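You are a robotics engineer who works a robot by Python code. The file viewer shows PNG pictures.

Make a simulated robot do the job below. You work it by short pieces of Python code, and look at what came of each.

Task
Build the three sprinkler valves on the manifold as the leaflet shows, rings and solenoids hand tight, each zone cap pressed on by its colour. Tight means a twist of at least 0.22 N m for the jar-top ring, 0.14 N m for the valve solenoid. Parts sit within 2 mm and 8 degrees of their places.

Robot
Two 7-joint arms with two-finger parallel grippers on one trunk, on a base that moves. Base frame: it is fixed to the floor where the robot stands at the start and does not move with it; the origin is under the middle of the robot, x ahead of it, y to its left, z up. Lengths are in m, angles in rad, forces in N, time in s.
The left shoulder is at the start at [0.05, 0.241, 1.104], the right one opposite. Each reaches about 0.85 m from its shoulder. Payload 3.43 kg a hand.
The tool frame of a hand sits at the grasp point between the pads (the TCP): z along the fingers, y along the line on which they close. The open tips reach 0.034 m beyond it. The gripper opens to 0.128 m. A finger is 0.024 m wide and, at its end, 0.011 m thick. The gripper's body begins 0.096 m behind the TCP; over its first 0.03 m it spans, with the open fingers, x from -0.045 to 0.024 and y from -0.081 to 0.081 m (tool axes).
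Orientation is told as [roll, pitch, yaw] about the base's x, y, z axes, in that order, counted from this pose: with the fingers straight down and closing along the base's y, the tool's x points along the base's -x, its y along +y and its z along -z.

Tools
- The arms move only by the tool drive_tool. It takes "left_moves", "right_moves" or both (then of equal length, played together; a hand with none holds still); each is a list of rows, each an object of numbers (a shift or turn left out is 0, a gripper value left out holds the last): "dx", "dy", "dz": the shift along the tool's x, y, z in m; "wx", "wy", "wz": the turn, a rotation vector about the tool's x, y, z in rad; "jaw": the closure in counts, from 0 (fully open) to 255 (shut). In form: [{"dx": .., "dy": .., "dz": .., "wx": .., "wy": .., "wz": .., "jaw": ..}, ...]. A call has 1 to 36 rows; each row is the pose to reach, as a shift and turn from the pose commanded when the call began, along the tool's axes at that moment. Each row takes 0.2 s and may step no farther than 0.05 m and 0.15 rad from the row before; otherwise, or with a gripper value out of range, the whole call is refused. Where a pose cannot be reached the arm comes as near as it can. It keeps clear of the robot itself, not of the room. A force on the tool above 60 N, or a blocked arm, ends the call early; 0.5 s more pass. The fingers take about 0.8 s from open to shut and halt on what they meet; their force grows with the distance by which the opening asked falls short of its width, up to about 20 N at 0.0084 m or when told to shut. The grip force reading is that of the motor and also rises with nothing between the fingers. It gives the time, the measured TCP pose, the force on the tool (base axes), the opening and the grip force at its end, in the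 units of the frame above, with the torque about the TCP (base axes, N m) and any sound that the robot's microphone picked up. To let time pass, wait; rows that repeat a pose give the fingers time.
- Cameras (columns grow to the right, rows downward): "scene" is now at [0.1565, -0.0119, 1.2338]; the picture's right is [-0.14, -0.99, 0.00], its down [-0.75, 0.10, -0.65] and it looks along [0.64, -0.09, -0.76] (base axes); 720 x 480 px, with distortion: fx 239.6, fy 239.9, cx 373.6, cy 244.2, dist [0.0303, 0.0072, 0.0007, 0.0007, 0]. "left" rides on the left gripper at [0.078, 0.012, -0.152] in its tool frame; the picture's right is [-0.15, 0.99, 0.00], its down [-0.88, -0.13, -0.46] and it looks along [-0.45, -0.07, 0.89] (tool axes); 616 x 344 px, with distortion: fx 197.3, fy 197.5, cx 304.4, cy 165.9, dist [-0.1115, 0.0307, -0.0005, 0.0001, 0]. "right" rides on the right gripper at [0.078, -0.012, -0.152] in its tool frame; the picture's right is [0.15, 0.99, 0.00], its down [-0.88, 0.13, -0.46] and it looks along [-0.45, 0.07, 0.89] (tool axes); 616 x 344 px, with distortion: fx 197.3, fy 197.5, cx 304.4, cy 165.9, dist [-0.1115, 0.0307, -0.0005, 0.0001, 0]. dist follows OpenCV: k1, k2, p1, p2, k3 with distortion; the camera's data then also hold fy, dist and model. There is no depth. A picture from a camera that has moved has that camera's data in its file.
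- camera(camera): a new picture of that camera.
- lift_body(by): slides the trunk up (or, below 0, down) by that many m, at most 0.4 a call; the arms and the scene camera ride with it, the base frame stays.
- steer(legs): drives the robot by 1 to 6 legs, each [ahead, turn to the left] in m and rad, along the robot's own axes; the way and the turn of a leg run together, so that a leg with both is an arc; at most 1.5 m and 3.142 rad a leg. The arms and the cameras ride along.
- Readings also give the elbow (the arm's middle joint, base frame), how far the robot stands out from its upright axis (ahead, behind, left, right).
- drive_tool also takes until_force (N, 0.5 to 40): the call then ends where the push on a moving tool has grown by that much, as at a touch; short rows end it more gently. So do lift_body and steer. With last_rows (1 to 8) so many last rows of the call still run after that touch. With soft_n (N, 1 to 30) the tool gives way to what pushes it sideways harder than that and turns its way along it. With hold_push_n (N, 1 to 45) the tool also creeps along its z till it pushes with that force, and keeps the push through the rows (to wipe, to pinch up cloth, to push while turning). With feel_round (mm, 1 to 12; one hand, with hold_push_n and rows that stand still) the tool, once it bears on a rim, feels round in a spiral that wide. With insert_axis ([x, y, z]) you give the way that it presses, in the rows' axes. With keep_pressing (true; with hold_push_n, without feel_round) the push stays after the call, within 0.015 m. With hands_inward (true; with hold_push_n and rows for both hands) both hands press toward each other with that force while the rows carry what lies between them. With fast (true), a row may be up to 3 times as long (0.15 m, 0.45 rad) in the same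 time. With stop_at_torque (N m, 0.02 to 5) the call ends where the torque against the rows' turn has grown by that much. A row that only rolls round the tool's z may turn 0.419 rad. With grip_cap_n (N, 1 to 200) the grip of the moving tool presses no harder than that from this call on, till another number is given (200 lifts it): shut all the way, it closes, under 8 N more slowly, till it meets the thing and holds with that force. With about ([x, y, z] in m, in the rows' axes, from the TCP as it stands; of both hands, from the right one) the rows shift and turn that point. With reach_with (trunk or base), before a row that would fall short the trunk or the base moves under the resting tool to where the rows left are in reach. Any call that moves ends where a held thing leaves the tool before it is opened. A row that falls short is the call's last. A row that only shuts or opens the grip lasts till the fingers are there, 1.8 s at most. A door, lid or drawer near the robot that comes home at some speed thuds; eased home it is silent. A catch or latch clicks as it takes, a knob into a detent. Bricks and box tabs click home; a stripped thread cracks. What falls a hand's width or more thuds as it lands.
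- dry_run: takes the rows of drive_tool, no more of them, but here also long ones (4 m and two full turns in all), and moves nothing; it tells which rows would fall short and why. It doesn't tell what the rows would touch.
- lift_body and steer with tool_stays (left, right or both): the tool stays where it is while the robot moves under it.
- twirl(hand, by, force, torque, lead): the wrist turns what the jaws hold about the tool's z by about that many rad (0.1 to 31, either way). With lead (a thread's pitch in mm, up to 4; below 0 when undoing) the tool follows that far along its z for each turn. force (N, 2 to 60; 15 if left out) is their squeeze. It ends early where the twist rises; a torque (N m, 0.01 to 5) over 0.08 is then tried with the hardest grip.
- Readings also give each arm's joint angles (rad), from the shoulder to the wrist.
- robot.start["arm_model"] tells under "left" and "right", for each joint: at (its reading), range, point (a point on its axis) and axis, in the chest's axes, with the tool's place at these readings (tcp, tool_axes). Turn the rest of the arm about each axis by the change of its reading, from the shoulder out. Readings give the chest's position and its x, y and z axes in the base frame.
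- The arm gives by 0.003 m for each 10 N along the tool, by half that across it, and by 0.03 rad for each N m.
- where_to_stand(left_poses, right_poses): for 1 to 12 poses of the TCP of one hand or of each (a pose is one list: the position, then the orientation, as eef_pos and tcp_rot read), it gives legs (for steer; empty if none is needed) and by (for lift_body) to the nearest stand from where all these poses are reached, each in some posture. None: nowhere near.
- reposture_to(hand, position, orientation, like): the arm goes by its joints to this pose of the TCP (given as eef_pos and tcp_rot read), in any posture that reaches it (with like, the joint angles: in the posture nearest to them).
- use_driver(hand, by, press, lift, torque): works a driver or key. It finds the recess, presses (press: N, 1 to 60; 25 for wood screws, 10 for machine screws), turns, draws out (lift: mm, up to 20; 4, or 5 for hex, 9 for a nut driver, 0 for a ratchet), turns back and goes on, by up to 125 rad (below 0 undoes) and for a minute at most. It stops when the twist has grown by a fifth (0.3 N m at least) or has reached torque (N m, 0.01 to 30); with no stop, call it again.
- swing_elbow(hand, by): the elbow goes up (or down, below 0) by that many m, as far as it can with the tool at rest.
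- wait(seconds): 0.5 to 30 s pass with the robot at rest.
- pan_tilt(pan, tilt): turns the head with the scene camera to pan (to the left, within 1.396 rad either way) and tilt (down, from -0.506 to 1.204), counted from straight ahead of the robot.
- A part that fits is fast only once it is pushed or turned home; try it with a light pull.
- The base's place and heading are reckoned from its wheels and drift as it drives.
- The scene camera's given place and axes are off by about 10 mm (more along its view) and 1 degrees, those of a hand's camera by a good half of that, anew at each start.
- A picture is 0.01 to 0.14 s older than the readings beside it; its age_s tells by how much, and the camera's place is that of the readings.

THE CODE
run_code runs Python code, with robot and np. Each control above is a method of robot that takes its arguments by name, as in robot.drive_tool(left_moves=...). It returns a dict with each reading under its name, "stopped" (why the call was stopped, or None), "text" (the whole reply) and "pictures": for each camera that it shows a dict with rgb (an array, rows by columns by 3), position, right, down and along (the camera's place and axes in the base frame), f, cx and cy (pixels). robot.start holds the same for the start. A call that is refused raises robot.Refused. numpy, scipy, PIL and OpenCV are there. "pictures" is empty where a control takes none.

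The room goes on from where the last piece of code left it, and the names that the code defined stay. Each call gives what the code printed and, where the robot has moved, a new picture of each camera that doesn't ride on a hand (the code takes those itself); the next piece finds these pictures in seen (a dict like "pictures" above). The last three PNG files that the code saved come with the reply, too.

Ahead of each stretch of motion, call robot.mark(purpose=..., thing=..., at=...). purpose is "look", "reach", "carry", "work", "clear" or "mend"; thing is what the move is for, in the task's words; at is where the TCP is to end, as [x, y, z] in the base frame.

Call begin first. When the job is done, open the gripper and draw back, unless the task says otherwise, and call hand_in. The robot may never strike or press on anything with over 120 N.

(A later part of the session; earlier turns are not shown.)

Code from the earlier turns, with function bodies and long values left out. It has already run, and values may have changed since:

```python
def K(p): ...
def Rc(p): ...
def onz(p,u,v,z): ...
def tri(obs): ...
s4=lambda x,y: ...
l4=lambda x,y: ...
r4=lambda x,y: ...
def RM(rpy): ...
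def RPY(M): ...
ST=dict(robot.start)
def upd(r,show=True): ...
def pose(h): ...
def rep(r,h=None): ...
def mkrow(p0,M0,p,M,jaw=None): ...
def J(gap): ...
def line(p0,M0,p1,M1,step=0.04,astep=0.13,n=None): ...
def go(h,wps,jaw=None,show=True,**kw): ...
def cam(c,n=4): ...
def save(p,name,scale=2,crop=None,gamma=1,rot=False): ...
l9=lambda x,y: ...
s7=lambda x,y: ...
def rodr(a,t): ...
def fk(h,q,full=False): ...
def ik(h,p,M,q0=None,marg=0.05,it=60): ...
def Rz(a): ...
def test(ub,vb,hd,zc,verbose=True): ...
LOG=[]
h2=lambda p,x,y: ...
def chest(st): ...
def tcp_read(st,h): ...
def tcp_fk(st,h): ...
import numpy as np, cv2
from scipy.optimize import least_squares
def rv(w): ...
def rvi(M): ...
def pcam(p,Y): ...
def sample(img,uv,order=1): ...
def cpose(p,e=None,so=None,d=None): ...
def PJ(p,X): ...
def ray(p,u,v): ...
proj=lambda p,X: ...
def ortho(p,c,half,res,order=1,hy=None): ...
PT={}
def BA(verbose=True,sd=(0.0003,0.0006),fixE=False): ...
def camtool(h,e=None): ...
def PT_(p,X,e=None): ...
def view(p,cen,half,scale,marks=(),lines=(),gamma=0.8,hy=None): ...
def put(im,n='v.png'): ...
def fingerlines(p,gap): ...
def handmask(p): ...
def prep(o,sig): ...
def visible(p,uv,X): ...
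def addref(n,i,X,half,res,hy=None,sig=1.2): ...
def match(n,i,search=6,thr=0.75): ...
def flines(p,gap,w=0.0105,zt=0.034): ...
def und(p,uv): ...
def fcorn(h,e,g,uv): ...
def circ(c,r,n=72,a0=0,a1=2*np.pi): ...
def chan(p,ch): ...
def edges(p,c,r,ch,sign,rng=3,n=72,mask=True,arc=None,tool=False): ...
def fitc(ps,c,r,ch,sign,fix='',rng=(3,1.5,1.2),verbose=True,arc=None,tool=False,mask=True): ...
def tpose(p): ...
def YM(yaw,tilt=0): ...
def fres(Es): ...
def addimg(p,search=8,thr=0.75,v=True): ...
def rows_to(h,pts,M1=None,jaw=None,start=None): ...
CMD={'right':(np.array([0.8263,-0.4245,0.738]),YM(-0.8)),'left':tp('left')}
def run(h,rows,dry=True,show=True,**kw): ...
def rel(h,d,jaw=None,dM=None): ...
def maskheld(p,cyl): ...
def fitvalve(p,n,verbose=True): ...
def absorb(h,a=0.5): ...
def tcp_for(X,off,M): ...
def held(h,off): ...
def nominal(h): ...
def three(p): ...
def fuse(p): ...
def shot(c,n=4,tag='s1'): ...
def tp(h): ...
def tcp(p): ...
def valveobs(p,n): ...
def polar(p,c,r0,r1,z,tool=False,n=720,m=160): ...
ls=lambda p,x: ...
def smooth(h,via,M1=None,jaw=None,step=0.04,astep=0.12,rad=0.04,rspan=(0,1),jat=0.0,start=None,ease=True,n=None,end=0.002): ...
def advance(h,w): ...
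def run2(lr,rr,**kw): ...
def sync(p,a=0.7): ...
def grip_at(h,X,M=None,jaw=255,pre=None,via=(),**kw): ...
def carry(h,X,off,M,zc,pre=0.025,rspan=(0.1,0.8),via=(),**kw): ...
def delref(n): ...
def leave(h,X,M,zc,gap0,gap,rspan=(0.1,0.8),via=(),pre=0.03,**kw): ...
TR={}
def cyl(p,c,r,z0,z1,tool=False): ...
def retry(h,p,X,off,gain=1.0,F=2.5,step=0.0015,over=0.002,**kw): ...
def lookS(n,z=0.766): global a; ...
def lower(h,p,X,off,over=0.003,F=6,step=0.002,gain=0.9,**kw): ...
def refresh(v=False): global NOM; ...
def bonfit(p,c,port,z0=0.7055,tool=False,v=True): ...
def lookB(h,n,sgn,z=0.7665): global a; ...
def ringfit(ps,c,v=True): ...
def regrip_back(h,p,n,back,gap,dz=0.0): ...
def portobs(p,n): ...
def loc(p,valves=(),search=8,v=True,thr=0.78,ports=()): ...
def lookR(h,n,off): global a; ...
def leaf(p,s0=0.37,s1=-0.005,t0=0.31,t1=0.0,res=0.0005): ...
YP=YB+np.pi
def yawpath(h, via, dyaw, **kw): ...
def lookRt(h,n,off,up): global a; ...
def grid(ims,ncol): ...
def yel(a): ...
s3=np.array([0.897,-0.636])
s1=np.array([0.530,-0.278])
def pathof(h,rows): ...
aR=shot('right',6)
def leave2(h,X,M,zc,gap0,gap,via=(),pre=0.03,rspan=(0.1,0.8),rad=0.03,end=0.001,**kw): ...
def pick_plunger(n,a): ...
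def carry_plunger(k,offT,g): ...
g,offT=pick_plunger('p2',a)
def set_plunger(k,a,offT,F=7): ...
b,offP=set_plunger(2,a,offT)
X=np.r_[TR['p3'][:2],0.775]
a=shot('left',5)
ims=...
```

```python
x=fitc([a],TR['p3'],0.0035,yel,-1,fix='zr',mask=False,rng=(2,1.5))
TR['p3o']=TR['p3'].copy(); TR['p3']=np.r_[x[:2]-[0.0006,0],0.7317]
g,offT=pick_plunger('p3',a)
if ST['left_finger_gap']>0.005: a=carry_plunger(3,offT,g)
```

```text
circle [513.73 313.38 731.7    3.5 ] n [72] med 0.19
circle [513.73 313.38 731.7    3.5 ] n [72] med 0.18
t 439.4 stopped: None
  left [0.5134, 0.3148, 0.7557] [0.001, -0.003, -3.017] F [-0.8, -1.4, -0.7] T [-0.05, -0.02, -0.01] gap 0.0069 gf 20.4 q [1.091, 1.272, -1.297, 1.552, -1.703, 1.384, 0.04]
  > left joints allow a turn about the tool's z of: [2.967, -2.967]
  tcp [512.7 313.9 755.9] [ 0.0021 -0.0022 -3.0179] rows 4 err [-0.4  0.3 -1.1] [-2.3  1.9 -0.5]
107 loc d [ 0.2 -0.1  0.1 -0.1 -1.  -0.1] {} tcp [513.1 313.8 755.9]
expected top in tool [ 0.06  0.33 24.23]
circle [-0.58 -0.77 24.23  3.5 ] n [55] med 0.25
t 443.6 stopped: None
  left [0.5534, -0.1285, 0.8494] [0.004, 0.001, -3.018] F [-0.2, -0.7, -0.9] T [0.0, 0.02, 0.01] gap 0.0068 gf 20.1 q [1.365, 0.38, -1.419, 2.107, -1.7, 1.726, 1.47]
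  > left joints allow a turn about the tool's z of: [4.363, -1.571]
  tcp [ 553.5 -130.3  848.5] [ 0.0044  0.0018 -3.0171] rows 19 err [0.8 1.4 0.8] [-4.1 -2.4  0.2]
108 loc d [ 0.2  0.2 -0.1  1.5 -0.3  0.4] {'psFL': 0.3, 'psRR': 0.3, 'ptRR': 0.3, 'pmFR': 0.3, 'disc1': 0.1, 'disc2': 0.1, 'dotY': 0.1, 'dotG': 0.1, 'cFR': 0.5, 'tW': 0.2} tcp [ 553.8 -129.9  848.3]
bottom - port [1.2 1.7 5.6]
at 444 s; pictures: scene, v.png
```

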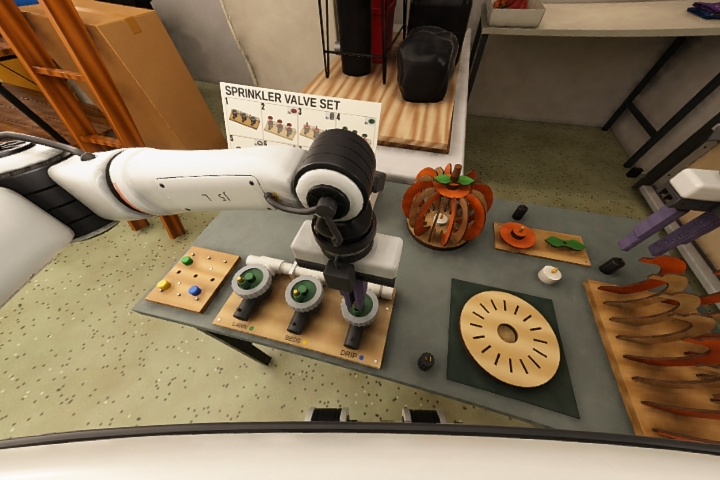

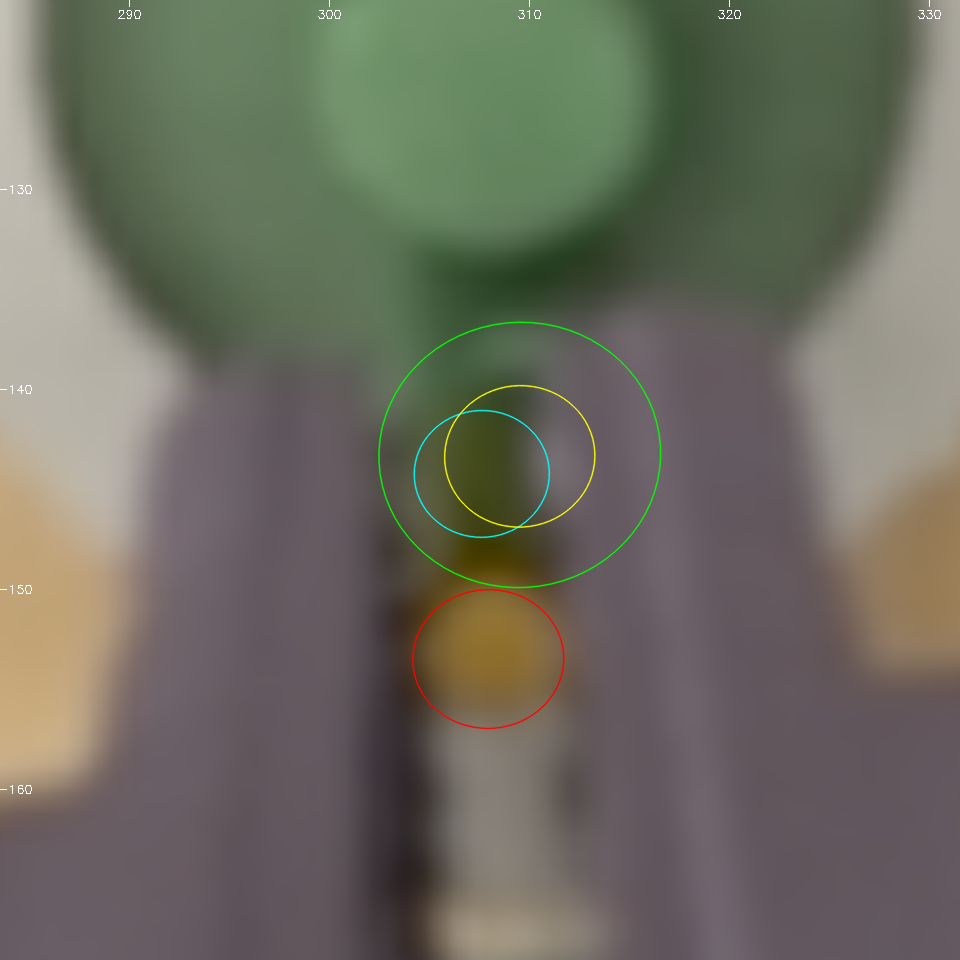

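```python
b,offP=set_plunger(3,a,offT,F=6)
```

```text
shift [-1.4 -1.8 -5.6]
t 446.4 stopped: stopped in row 10 (left hand): the force on the tool changed by as much as was asked; the commanded pose now lies on the row's line, as far along as the tool got
  left [0.5535, -0.1313, 0.8306] [0.004, 0.001, -3.018] F [0.4, 0.0, 0.8] T [0.01, 0.0, -0.01] gap 0.0068 gf 20.0 q [1.335, 0.379, -1.452, 2.103, -1.747, 1.703, 1.468]
  > left joints allow a turn about the tool's z of: [4.363, -1.571]
  > stopped in row 10 (left hand): the force on the tool changed by as much as was asked; the commanded pose now lies on the row's line, as far along as the tool got
  tcp [ 552.9 -132.   830.6] [ 0.0034  0.002  -3.0169] rows 10 err [0. 0. 0.] [0. 0. 0.]
109 loc d [-0.   0.1  0.4  1.1  0.  -0. ] {'psRR': 0.2, 'ptRR': 0.4, 'pmFR': 0.6, 'disc1': 0.2, 'disc2': 0.0, 'dotY': 0.1, 'dotG': 0.2, 'tW': 0.2} tcp [ 552.9 -131.8  831. ]
bottom - port [  0.5  -0.1 -11.7]
at 446 s; pictures: scene, v.png
```

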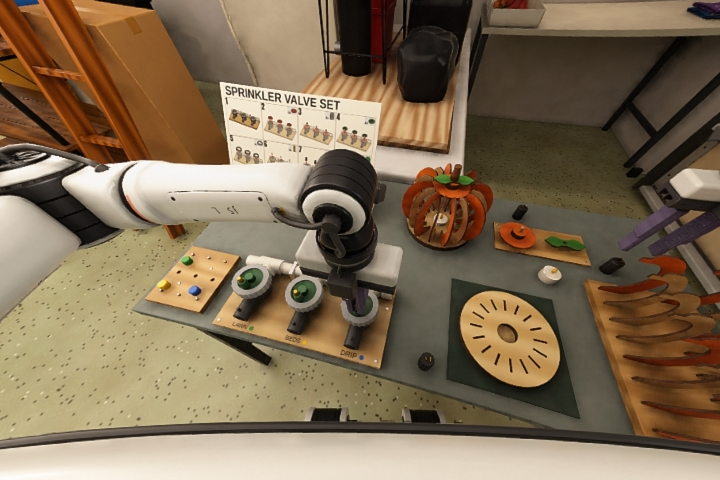

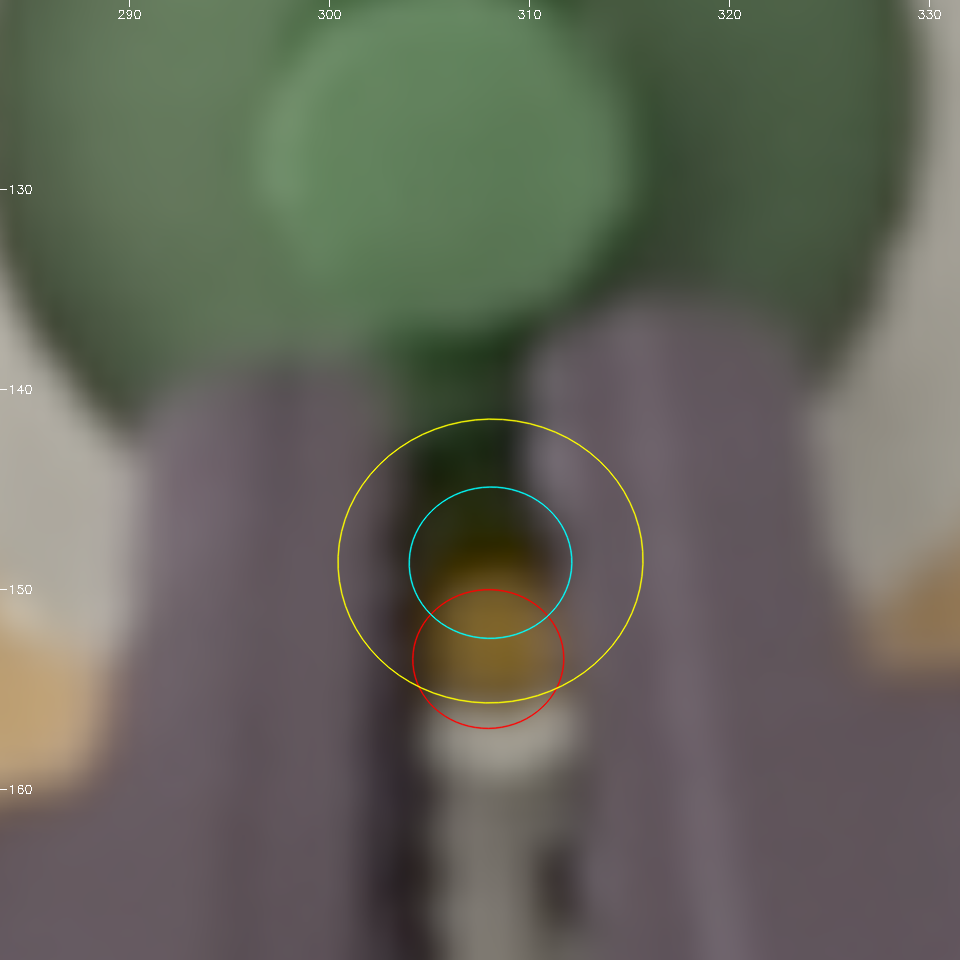

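```python
sync(b,0.7)
X=np.r_[s1,0.792]
robot.mark(purpose='reach',thing='valve solenoid',at=[float(s1[0]),float(s1[1]),0.747])
r=leave2('left',X,YM(YP),0.862,0.018,0.044)
a=shot('left',6); t,M=loc(a)
ims=[view(a,PJ(a,np.r_[s1,0.73]),30,10,lines=cyl(a,s1,0.012,0.701,0.74),gamma=0.55),view(aR,PJ(aR,np.r_[s3,0.73]),30,10,lines=cyl(aR,s3,0.012,0.701,0.74),gamma=0.55)]
put(grid(ims,2),'v.png')
put(view(a,(308,172),308,2,hy=172),'l.png')
```

```text
t 449.1 stopped: None
  left [0.5284, -0.2769, 0.7928] [-0.001, 0.002, -3.015] F [1.4, 0.2, -0.2] T [-0.03, 0.02, 0.02] gap 0.0437 gf 0.1 q [1.344, -0.093, -1.635, 1.888, -1.799, 1.602, 1.754]
  > left joints allow a turn about the tool's z of: [4.712, -1.396]
  tcp [ 528.1 -278.1  793. ] [-0.0012  0.0011 -3.016 ] rows 11 err [-1.9 -0.1  1. ] [ 1.3 -0.9  1.4]
110 loc d [ 0.9  0.5 -0.6 -0.1 -0.5 -0.4] {'psFR': 0.2, 'psRR': 0.0, 'pmFR': 0.2, 'disc2': 0.1, 'dotB': 0.1, 'dotY': 0.2, 'dotG': 0.1} tcp [ 529.1 -277.6  792.4]
at 449 s; pictures: scene, v.png, l.png
```

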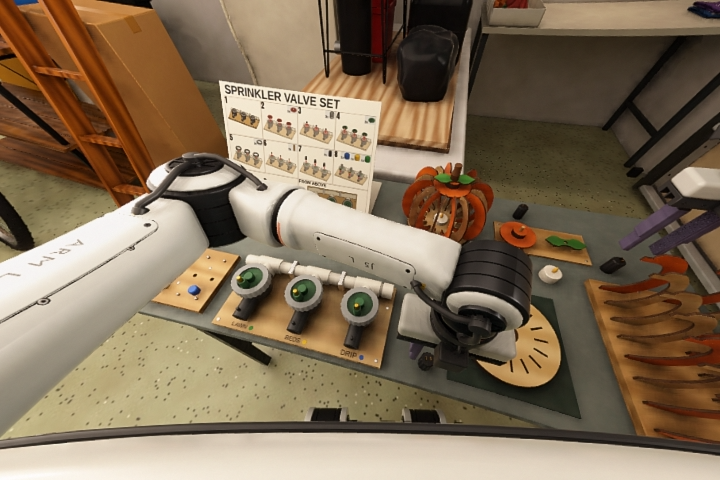

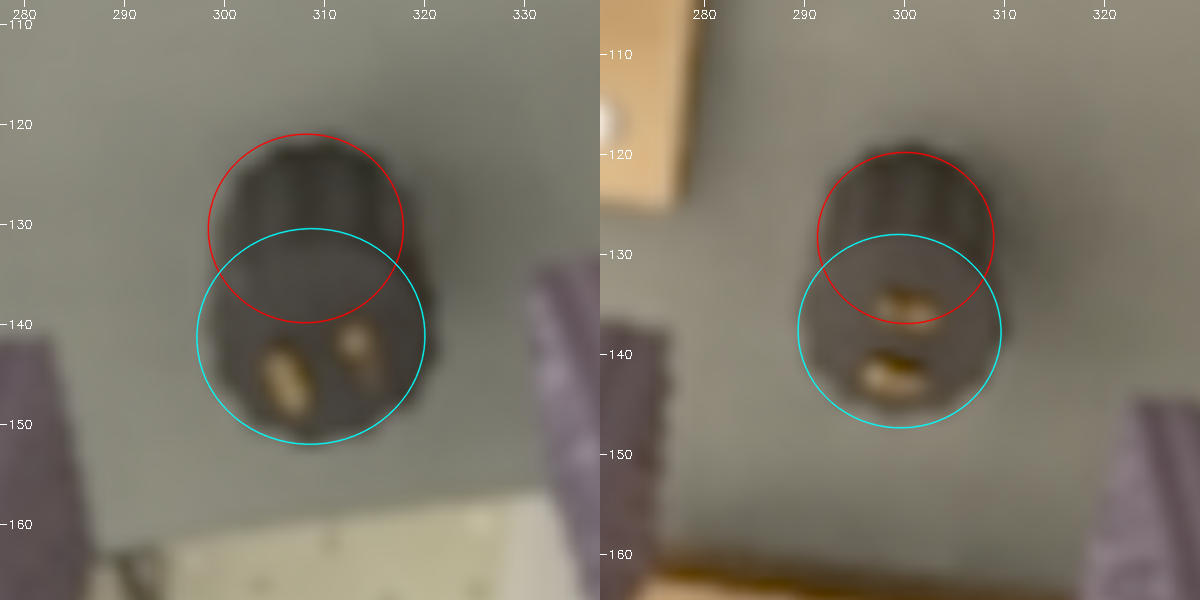

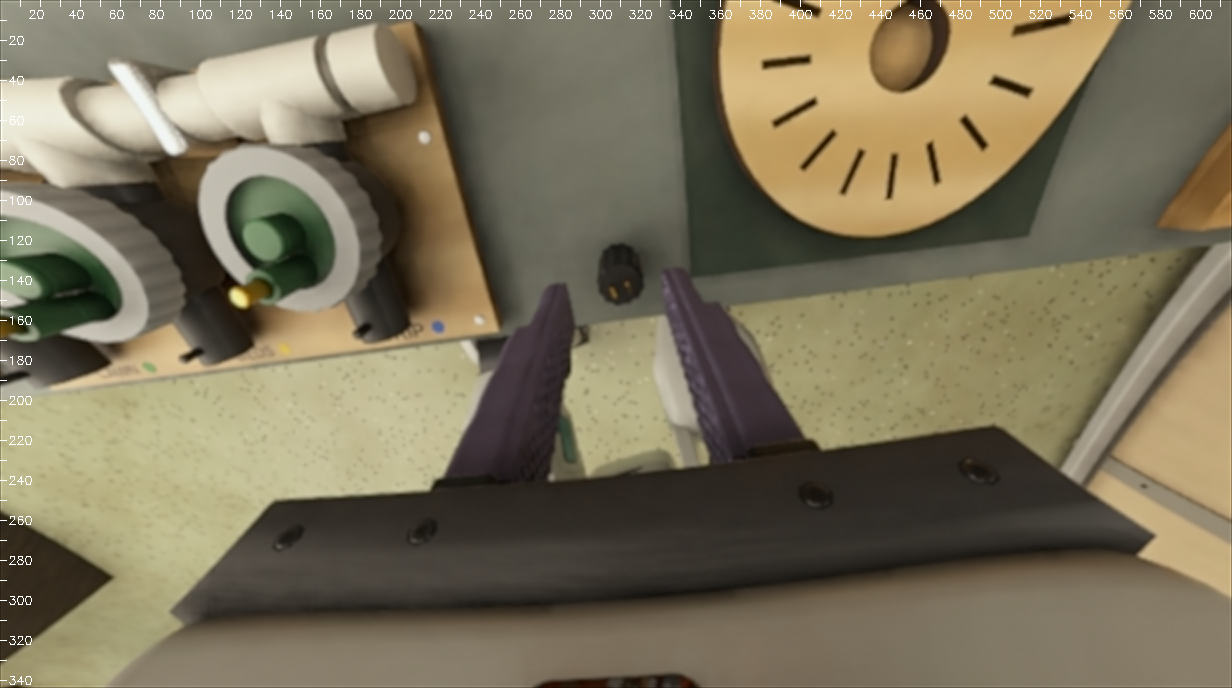

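```python
from scipy.spatial import ConvexHull
def sil_edges(p,c,r,z0,z1,ch='gray',sign=1,rng=2.5,tool=False,mask=True,n=48,minc=4):
    pj=(lambda X:PT_(p,X)) if tool else (lambda X:PJ(p,X))
    a=np.linspace(0,2*np.pi,n,endpoint=False)
    par=np.vstack([np.c_[a,0*a],np.c_[a,0*a+1]])
    f=lambda par:np.c_[c[0]+r*np.cos(par[:,0]),c[1]+r*np.sin(par[:,0]),z0+(z1-z0)*par[:,1]]
    uv=pj(f(par)); hv=ConvexHull(uv).vertices; Pp=[]; Nn=[]
    for i in range(len(hv)):
        j,k=hv[i],hv[(i+1)%len(hv)]; d=uv[k]-uv[j]; L=np.linalg.norm(d); nr=np.array([d[1],-d[0]])/L
        if nr@(uv[j]-uv.mean(0))<0: nr=-nr
        da=(par[k,0]-par[j,0]+np.pi)%(2*np.pi)-np.pi; m=max(1,int(L/1.2))
        for s in (np.arange(m)+0.5)/m: Pp.append([par[j,0]+s*da,par[j,1]+s*(par[k,1]-par[j,1])]); Nn.append(nr)
    Pp=np.array(Pp); Nn=np.array(Nn); uv=pj(f(Pp))
    s=np.arange(-rng-0.6,rng+0.61,0.2); g=chan(p,ch); pr=sample(g,uv[:,None]+s[None,:,None]*Nn[:,None],3)
    dv=sign*(pr[:,5:]-pr[:,:-5]); sm=(s[5:]+s[:-5])/2; out=[]; hm=handmask(p); H,W=hm.shape
    for k in range(len(uv)):
        j=dv[k].argmax()
        if j==0 or j==len(sm)-1 or dv[k,j]<minc: continue
        o=sm[j]+0.2*0.5*(dv[k,j-1]-dv[k,j+1])/(dv[k,j-1]-2*dv[k,j]+dv[k,j+1]-1e-9); q=uv[k]+o*Nn[k]
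        if not(0<=q[0]<W and 0<=q[1]<H) or (mask and hm[int(q[1]),int(q[0])]): continue
        out.append((*Pp[k],*q,*Nn[k]))
    return np.array(out).reshape(-1,6)
def fitsil(ps,c,r,z0,z1,free=(0,1),rng=(3,2,1.5),v=True,**kw):
    x=np.array([c[0],c[1],r,z0,z1]); free=list(free); tool=kw.get('tool',False)
    for rg in rng:
        ed=[sil_edges(p,x[:2],x[2],x[3],x[4],rng=rg,**kw) for p in ps]
        def res(y):
            z=x.copy(); z[free]=y; o=[]
            for p,e in zip(ps,ed):
                if len(e)==0: continue
                X=np.c_[z[0]+z[2]*np.cos(e[:,0]),z[1]+z[2]*np.sin(e[:,0]),z[3]+(z[4]-z[3])*e[:,1]]
                o.append((((PT_(p,X) if tool else PJ(p,X))-e[:,2:4])*e[:,4:6]).sum(1))
            return np.concatenate(o)
        s=least_squares(res,x[free],loss='cauchy',f_scale=0.4,x_scale=0.001); x[free]=s.x
    if v: print('cyl',(x*1000).round(2),'n',[len(e) for e in ed],'med',np.median(np.abs(s.fun)).round(2))
    return x
ids=(110,109,108,105,104,98,101)
xs=fitsil([LOG[i] for i in ids],s1,0.012,0.701,0.74,free=(0,1,2,4))
xs2=fitsil([LOG[i] for i in ids],s1,0.012,0.701,0.74,free=(0,1,2,3,4))
xa=fitsil([a],xs[:2],xs[2],0.701,xs[4],free=(0,1))
xa=fitsil([a],xs[:2],xs[2],0.701,xs[4],free=(0,1,2,4))
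put(grid([view(LOG[i],PJ(LOG[i],np.r_[xs[:2],0.722]),30,7,lines=cyl(LOG[i],xs,xs[2],0.701,xs[4]),gamma=0.55) for i in (110,109,108,105,104,98)],3),'v.png')
```

```text
cyl [ 529.65 -279.61   12.21  701.    739.16] n [64, 73, 71, 83, 79, 90, 104] med 0.17
cyl [ 529.74 -279.33   12.26  701.74  739.34] n [64, 71, 71, 83, 78, 90, 104] med 0.13
cyl [ 529.66 -279.35   12.21  701.    739.16] n [64] med 0.22
cyl [ 529.01 -279.38   12.49  701.    736.07] n [62] med 0.14
at 449 s; pictures: v.png
```

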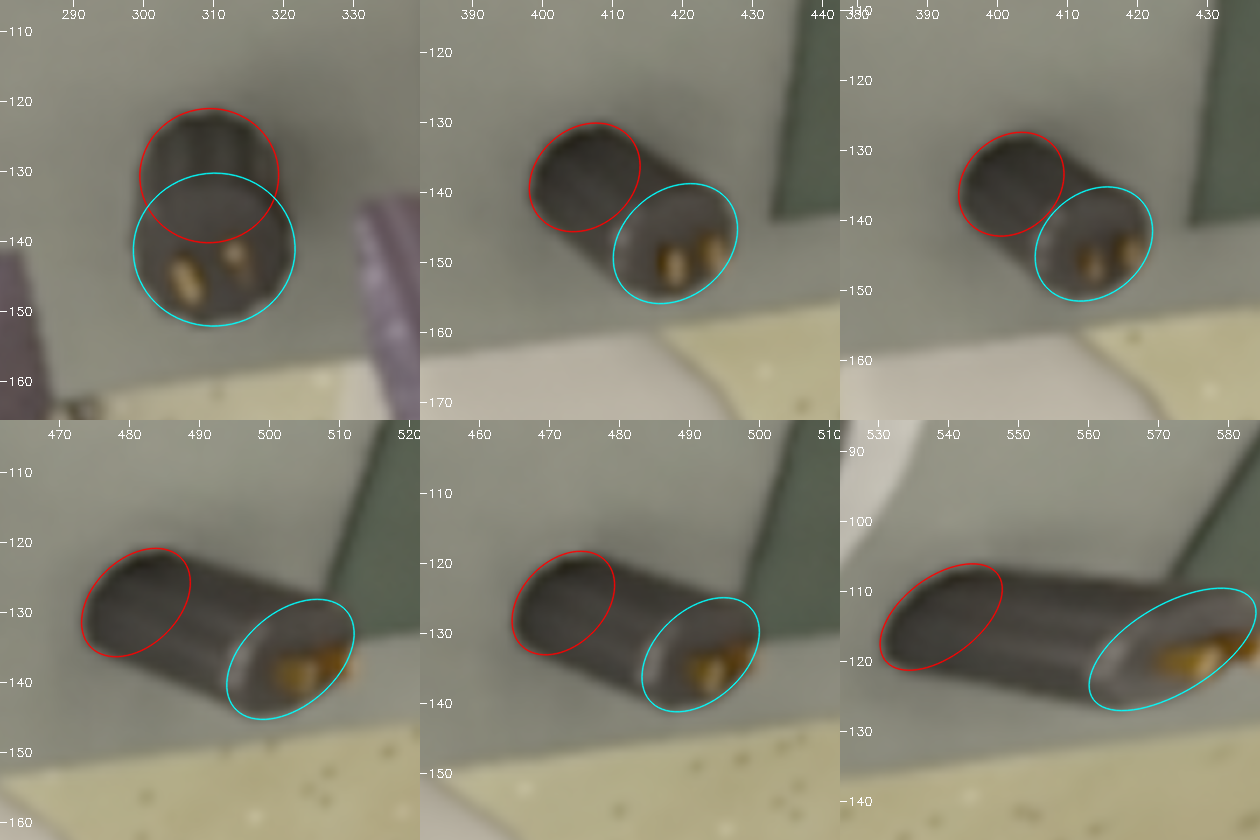

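```python
s1=np.array([0.5297,-0.2794]); RS=0.0122; HS=0.0382
sync(a,0.9)
X=np.r_[s1,0.747]
robot.mark(purpose='reach',thing='valve solenoid',at=X.tolist())
r=grip_at('left',X,YM(YP))
g=shot('left',6); t,M=loc(g); o=M.T@(np.r_[s1,0.701]-t); print('expected bottom in tool',(o*1000).round(2))
def fit_held(g,o,**kw):
    return fitsil([g],o[:2],RS,o[2],o[2]-HS,free=(0,1),tool=True,mask=False,**kw)
put(view(g,(308,150),30,16,lines=cyl(g,o,RS,o[2],o[2]-HS,tool=True),gamma=0.55),'v.png')
```

```text
t 451.6 stopped: None
  left [0.5296, -0.2806, 0.746] [-0.003, 0.002, -3.015] F [-0.5, 0.1, 0.4] T [0.02, -0.01, 0.01] gap 0.0248 gf 20.1 q [1.278, -0.096, -1.73, 1.84, -1.888, 1.529, 1.735]
  > left joints allow a turn about the tool's z of: [4.712, -1.571]
  tcp [ 528.8 -281.   747.1] [-0.0014  0.0019 -3.0165] rows 6 err [-0.9 -1.6  0.1] [ 1.6 -1.7  0.8]
111 loc d [ 0.3  1.2 -0.2  0.1 -0.3  0.5] {'psFR': 0.1, 'psRR': 0.3, 'pmFR': 0.1, 'disc2': 0.5, 'dotB': 0.1, 'dotY': 0.3, 'dotG': 0.2, 'cFR': 0.7} tcp [ 529.1 -279.8  746.8]
expected bottom in tool [ 0.52 -0.25 45.84]
at 452 s; pictures: scene, v.png
```

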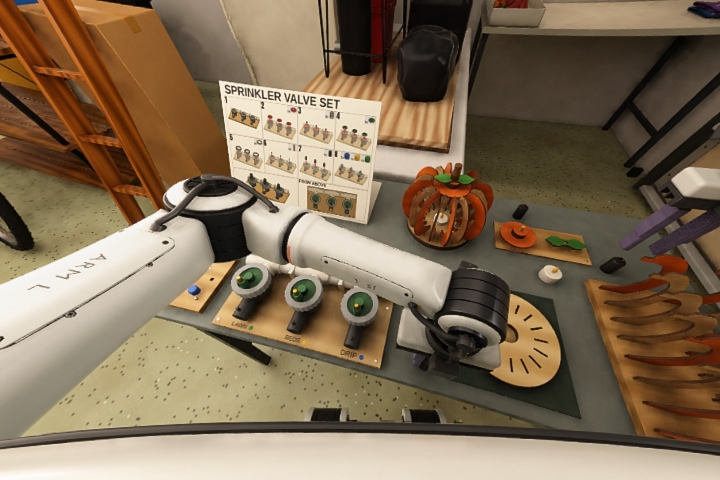

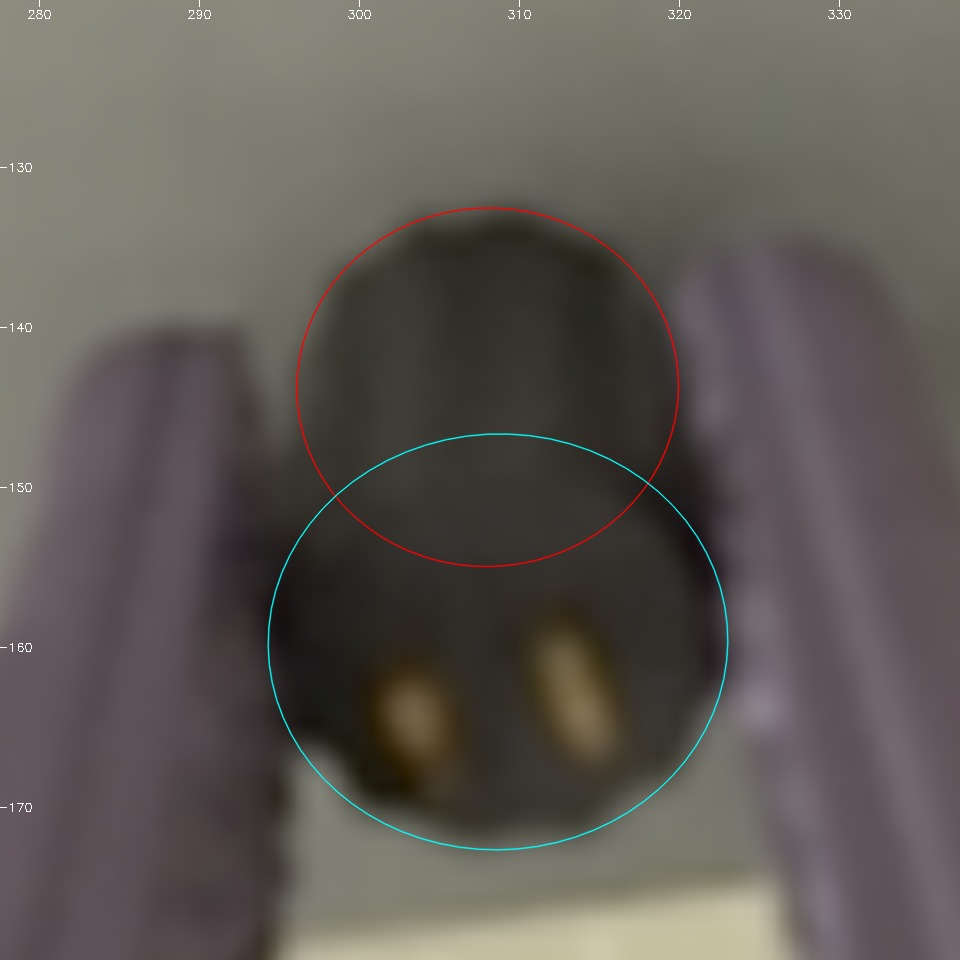

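```python
offS=np.array([0.0005,-0.0002,0.0458])
sync(g,0.7); ML=YM(YP); P=PT['P1']
gl=tcp_for(np.r_[P[:2],P[2]+0.006],offS,ML); p0=CMD['left'][0]
rows=smooth('left',[np.r_[p0[:2]+[0,0.0],0.80],np.r_[p0[0],p0[1]+0.06,0.89],np.r_[gl[0],gl[1]-0.04,0.89],np.r_[gl[:2],gl[2]+0.025],gl],ML,rad=0.035,end=0.001)
print((pathof('left',rows)*1000).round(0))
robot.mark(purpose='carry',thing='valve solenoid',at=[float(P[0]),float(P[1]),0.84])
r=run('left',rows)
a=shot('left',6); maskheld(a,[(offS,RS,offS[2]-0.047,offS[2])]); t,M=loc(a)
print('bottom - port',((t+M@offS-P)*1000).round(1))
put(view(a,(308,150),36,13,lines=cyl(a,offS,RS,offS[2],offS[2]-HS,tool=True)+[PJ(a,circ(P,0.0075)),PJ(a,circ(np.r_[PT['V1'][:2],0.783],0.009))],gamma=0.55),'v.png')
```

```text
[[ 529. -280.  763.]
 [ 529. -275.  796.]
 [ 529. -259.  831.]
 [ 529. -237.  864.]
 [ 529. -206.  887.]
 [ 528. -167.  890.]
 [ 527. -128.  890.]
 [ 526.  -89.  890.]
 [ 525.  -50.  890.]
 [ 524.  -11.  890.]
 [ 523.   28.  890.]
 [ 522.   67.  886.]
 [ 522.   95.  872.]
 [ 522.  102.  858.]
 [ 522.  102.  851.]
 [ 522.  102.  848.]
 [ 522.  102.  846.]]
t 455.3 stopped: None
  left [0.5226, 0.1051, 0.8469] [-0.003, 0.002, -3.016] F [0.8, -0.2, -0.8] T [0.01, 0.0, 0.02] gap 0.0248 gf 19.9 q [1.346, 1.136, -1.377, 2.157, -1.658, 1.614, 0.778]
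  > left joints allow a turn about the tool's z of: [3.665, -2.094]
  tcp [521.5 104.2 846.4] [-0.0027  0.0023 -3.0166] rows 17 err [-0.1  1.8 -0.1] [ 3.  -1.9  0.7]
112 loc d [-0.2  0.4  0.  -1.3  0.2 -0.2] {'psRL': 0.1, 'ptRR': 0.2, 'cFR': 0.1, 'tW': 0.1, 'tcFL': 0.4} tcp [521.3 104.4 846.5]
bottom - port [-0.3  2.   6. ]
at 455 s; pictures: scene, v.png
```

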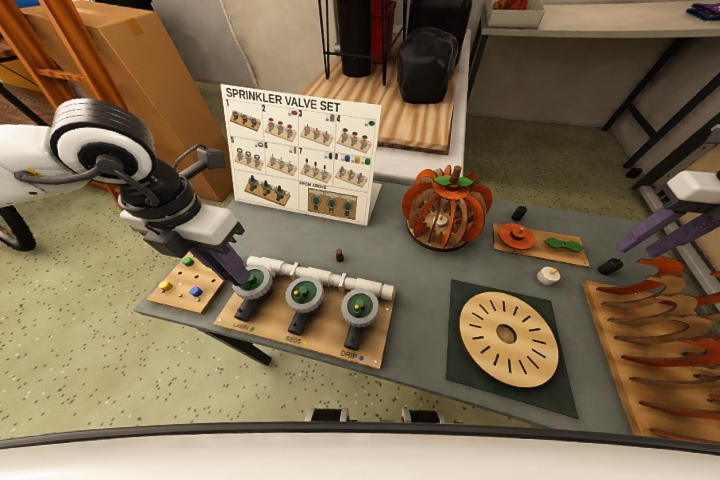

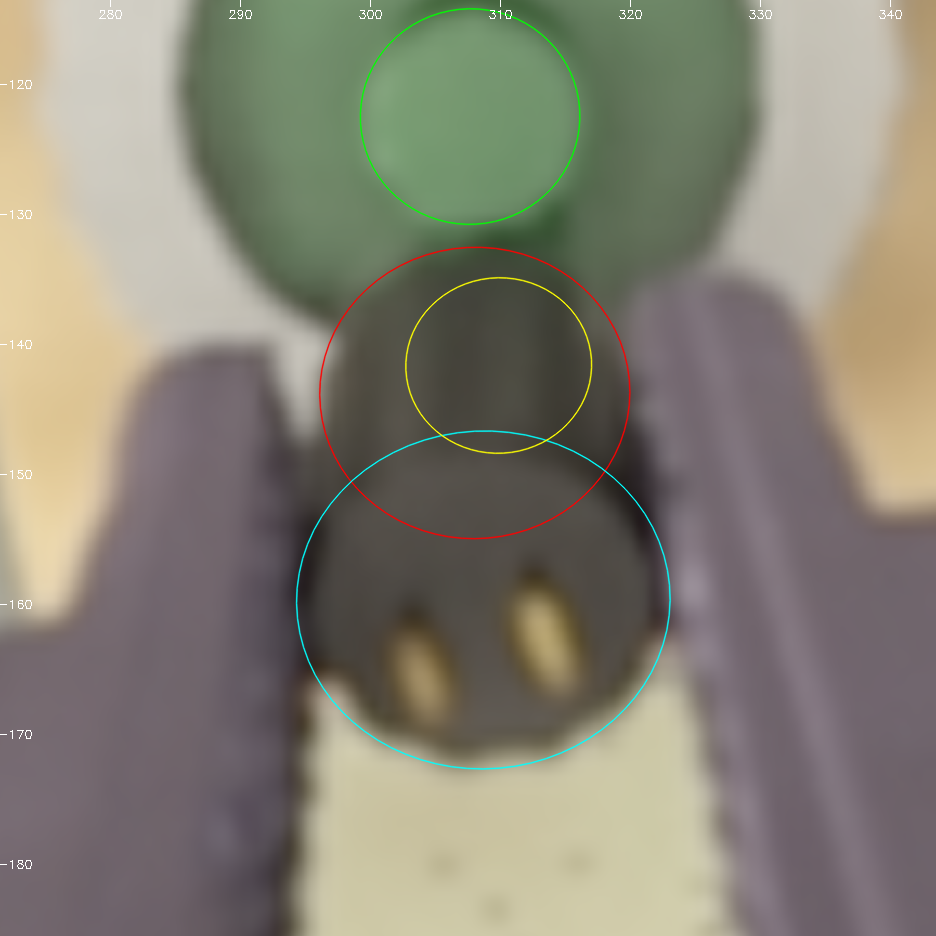

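```python
robot.mark(purpose='carry',thing='valve solenoid',at=[float(P[0]),float(P[1]),0.838])
r=lower('left',a,P,offS,over=0.008,F=5,step=0.002)
b=shot('left',6); maskheld(b,[(offS,RS,offS[2]-0.047,offS[2])]); t,M=loc(b)
print('bottom - port',((t+M@offS-P)*1000).round(1))
put(view(b,(308,150),36,13,lines=cyl(b,offS,RS,offS[2],offS[2]-HS,tool=True)+[PJ(b,circ(P,0.0075)),PJ(b,circ(np.r_[PT['V1'][:2],0.783],0.009))],gamma=0.55),'v.png')
```

```text
shift [ 0.3 -2.  -6. ]
t 457.4 stopped: stopped in row 8 (left hand): the force on the tool changed by as much as was asked; the commanded pose now lies on the row's line, as far along as the tool got
  left [0.5244, 0.1019, 0.8379] [-0.003, 0.002, -3.015] F [-0.4, -0.3, 0.4] T [0.02, -0.02, -0.01] gap 0.0248 gf 20.2 q [1.326, 1.127, -1.386, 2.157, -1.681, 1.597, 0.787]
  > left joints allow a turn about the tool's z of: [3.665, -2.094]
  > stopped in row 8 (left hand): the force on the tool changed by as much as was asked; the commanded pose now lies on the row's line, as far along as the tool got
  tcp [522.3 101.4 837.9] [-0.0019  0.002  -3.0166] rows 8 err [0. 0. 0.] [0. 0. 0.]
113 loc d [-0.3  0.3 -0.1 -0.9  0.2 -0.3] {'psRL': 0.0, 'ptRR': 0.1, 'cFR': 0.1, 'tW': 0.1, 'tcFL': 0.3} tcp [522.  101.6 837.8]
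bottom - port [ 0.4 -0.9 -2.7]
at 457 s; pictures: scene, v.png
```

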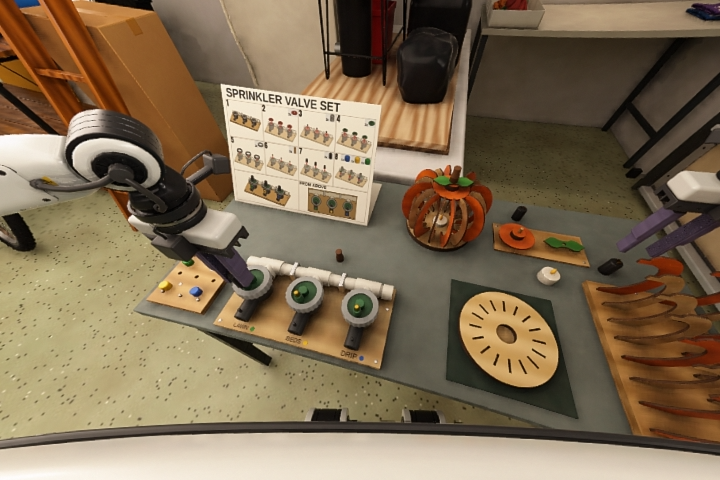

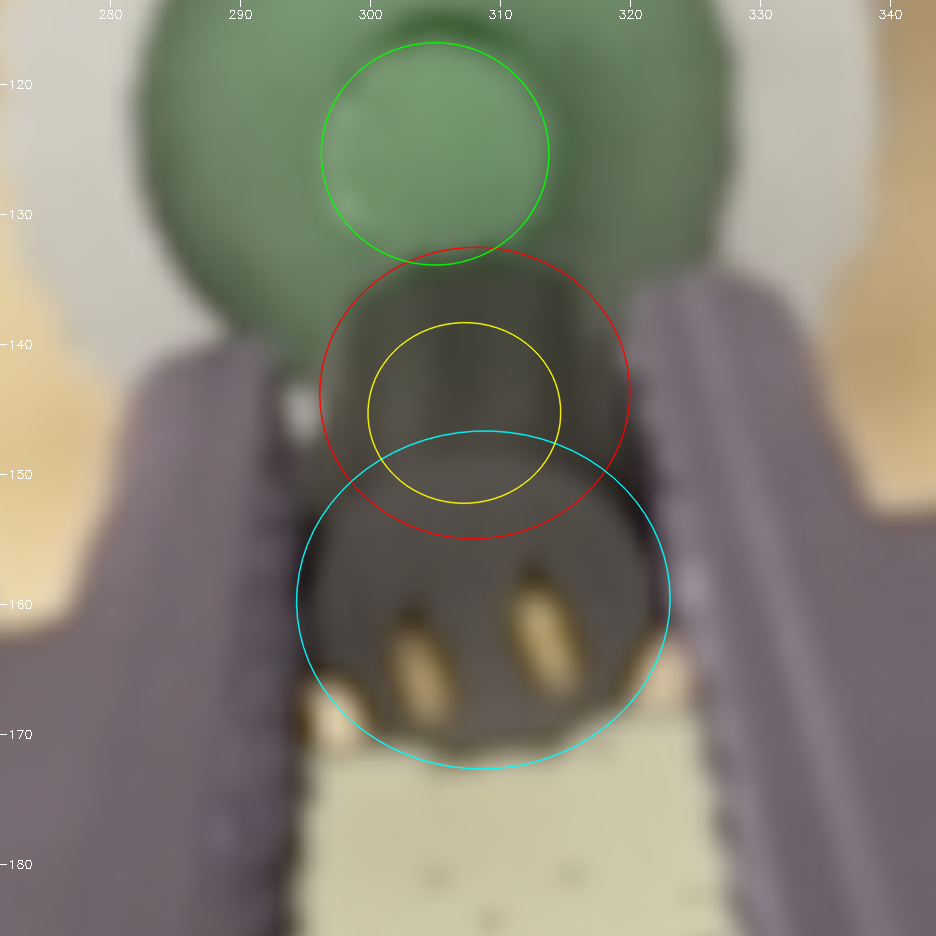

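```python
def first_stroke(h,b,P,off,ang,step=0.145,F=3,tq=0.12,gain=0.8,axis=None):
    t,M=tcp(b); d=gain*(np.array(P)-(t+M@off)); d[2]=0; dl=M.T@d
    ax=np.array([0,0,1.]) if axis is None else np.array(axis,float)
    n=int(np.ceil(ang/step)); rows=[]
    for k in range(1,n+1):
        w=ax*ang*k/n; s=dl*min(1,k/2)
        rows.append(dict(dx=float(s[0]),dy=float(s[1]),dz=float(s[2]),wx=float(w[0]),wy=float(w[1]),wz=float(w[2])))
    kw=dict(hold_push_n=F,stop_at_torque=tq,about=[float(x) for x in off])
    if axis is not None: kw['insert_axis']=[float(x) for x in ax]
    return run(h,rows,dry=False,**kw)
robot.mark(purpose='work',thing='valve solenoid',at=[float(P[0]),float(P[1]),0.832])
r=first_stroke('left',b,P,offS,3.1)
c=shot('left',6); maskheld(c,[(offS,RS,offS[2]-0.047,offS[2])]); t,M=loc(c)
print('bottom - port',((t+M@offS-P)*1000).round(1),'tcp-port',((t-P)*1000).round(1))
put(view(c,(308,150),50,10,lines=cyl(c,offS,RS,offS[2],offS[2]-HS,tool=True)+[PJ(c,circ(P,0.0075))],gamma=0.55),'v.png')
```

```text
t 462.2 stopped: None
  left [0.5232, 0.1032, 0.8371] [0.003, -0.002, 0.167] F [-0.3, 0.7, 2.7] T [-0.04, 0.03, 0.06] gap 0.0246 gf 19.5 q [1.309, 1.127, -1.37, 2.154, -1.684, 1.602, -2.318]
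  > left joints allow a turn about the tool's z of: [0.698, -5.236]
  tcp [523.1 102.9 836.9] [ 0.0019 -0.0012  0.1661] rows 22 err [0. 0. 0.] [0. 0. 0.]
114 loc d [-0.   0.2  0.1 -0.6 -0.3 -0.2] {'psFL': 0.3, 'psFR': 1.2, 'ptRR': 0.0, 'pmRL': 0.1, 'disc0': 0.1, 'disc1': 0.2, 'dotB': 0.1, 'dotY': 0.1, 'dotG': 0.1, 'cFR': 0.2, 'LAWN': 0.1, 'BEDS': 0.0, 'DRIP': 0.1, 'tW': 0.1, 'tcFL': 0.1} tcp [523.1 103.  837.1]
bottom - port [ 0.6  0.  -3.4] tcp-port [ 1.   0.2 42.4]
at 462 s; pictures: scene, v.png
```

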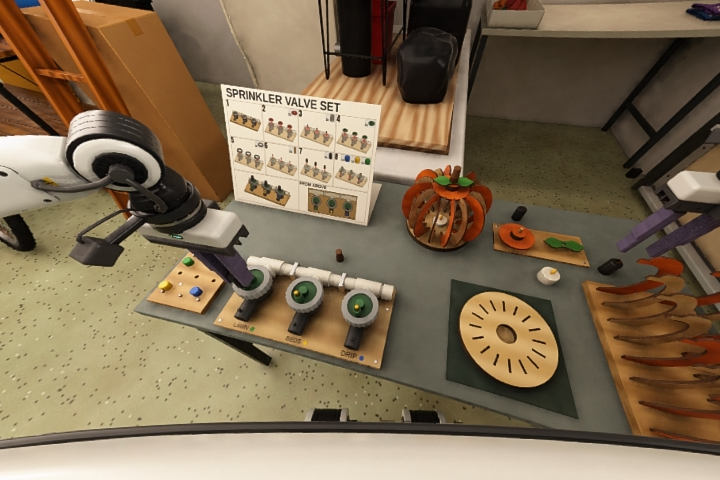

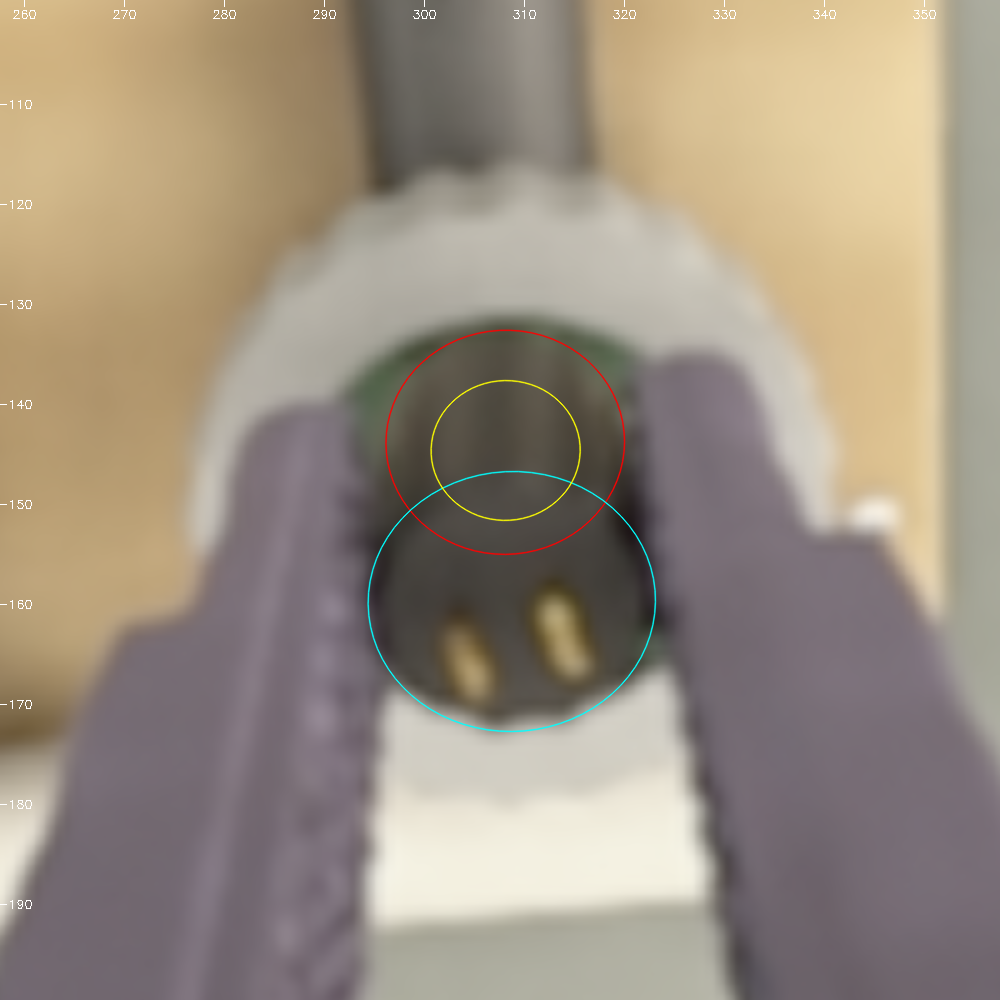

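```python
robot.mark(purpose='work',thing='valve solenoid',at=[float(P[0]),float(P[1]),0.832])
r=regrip_back('left',c,P[:2],3.0,0.033)
d=shot('left',5); maskheld(d,[(offS,RS,offS[2]-0.047,offS[2])]); t,M=loc(d); print('tcp-port',((t-P)*1000).round(1))
put(view(d,(308,150),36,13,lines=cyl(d,P,RS,P[2]-0.0034,P[2]-0.0034+HS),gamma=0.55),'v.png')
if np.linalg.norm((t-P)[:2])<0.0015:
    r=upd(robot.twirl(hand='left',by=22,force=15,torque=0.2,lead=1.8)); rep(r,'left'); CMD['left']=tp('left')
    e=shot('left',6); maskheld(e,[(offS,RS,offS[2]-0.047,offS[2]+0.003)]); t,M=loc(e); print('tcp-port',((t-P)*1000).round(1))
    put(view(e,(308,150),50,10,lines=cyl(e,P,RS,P[2]-0.008,P[2]-0.008+HS),gamma=0.55),'w.png')
```

```text
t 465.1 stopped: None
  left [0.5221, 0.1034, 0.8377] [0.003, -0.005, -3.115] F [-0.4, 0.2, 0.5] T [-0.01, 0.01, 0.0] gap 0.0335 gf 0.1 q [1.243, 1.119, -1.295, 2.147, -1.695, 1.632, 0.674]
  > left joints allow a turn about the tool's z of: [3.665, -2.269]
  tcp [521.1 102.5 836.5] [ 0.0032 -0.0054 -3.1159] rows 10 err [-0.9 -0.2 -0.4] [-4.   5.   1.2]
115 loc d [ 0.2  0.3 -0.4 -0.8 -0.2  0.1] {'psRL': 0.2, 'ptRR': 0.2, 'cFR': 0.1, 'tW': 0.0, 'tcFL': 0.5} tcp [521.4 102.7 836.1]
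tcp-port [-0.7 -0.1 41.5]
t 521.1 stopped: the twist at the wrist rose to the torque asked for
  left [0.5217, 0.1037, 0.8332] [-0.004, -0.004, 0.569] F [0.3, 0.1, -0.1] T [-0.01, 0.02, -0.03] gap 0.0391 gf 0.0 q [0.991, 1.077, -1.011, 2.157, -1.775, 1.74, -1.941]
  > fingers rolled: 15.394
  > strokes: 7
  > stopped: the twist at the wrist rose to the torque asked for
116 loc d [ 0.1 -0.1  0.2  0.4 -0.1 -1. ] {'psFL': 0.1, 'pmRL': 0.5, 'dotY': 0.1, 'dotG': 0.1, 'LAWN': 0.0, 'BEDS': 0.0, 'DRIP': 0.1, 'tW': 0.1, 'tcFL': 0.2} tcp [522.7 103.1 833.5]
tcp-port [ 0.6  0.4 38.8]
at 521 s; pictures: scene, v.png, w.png
```

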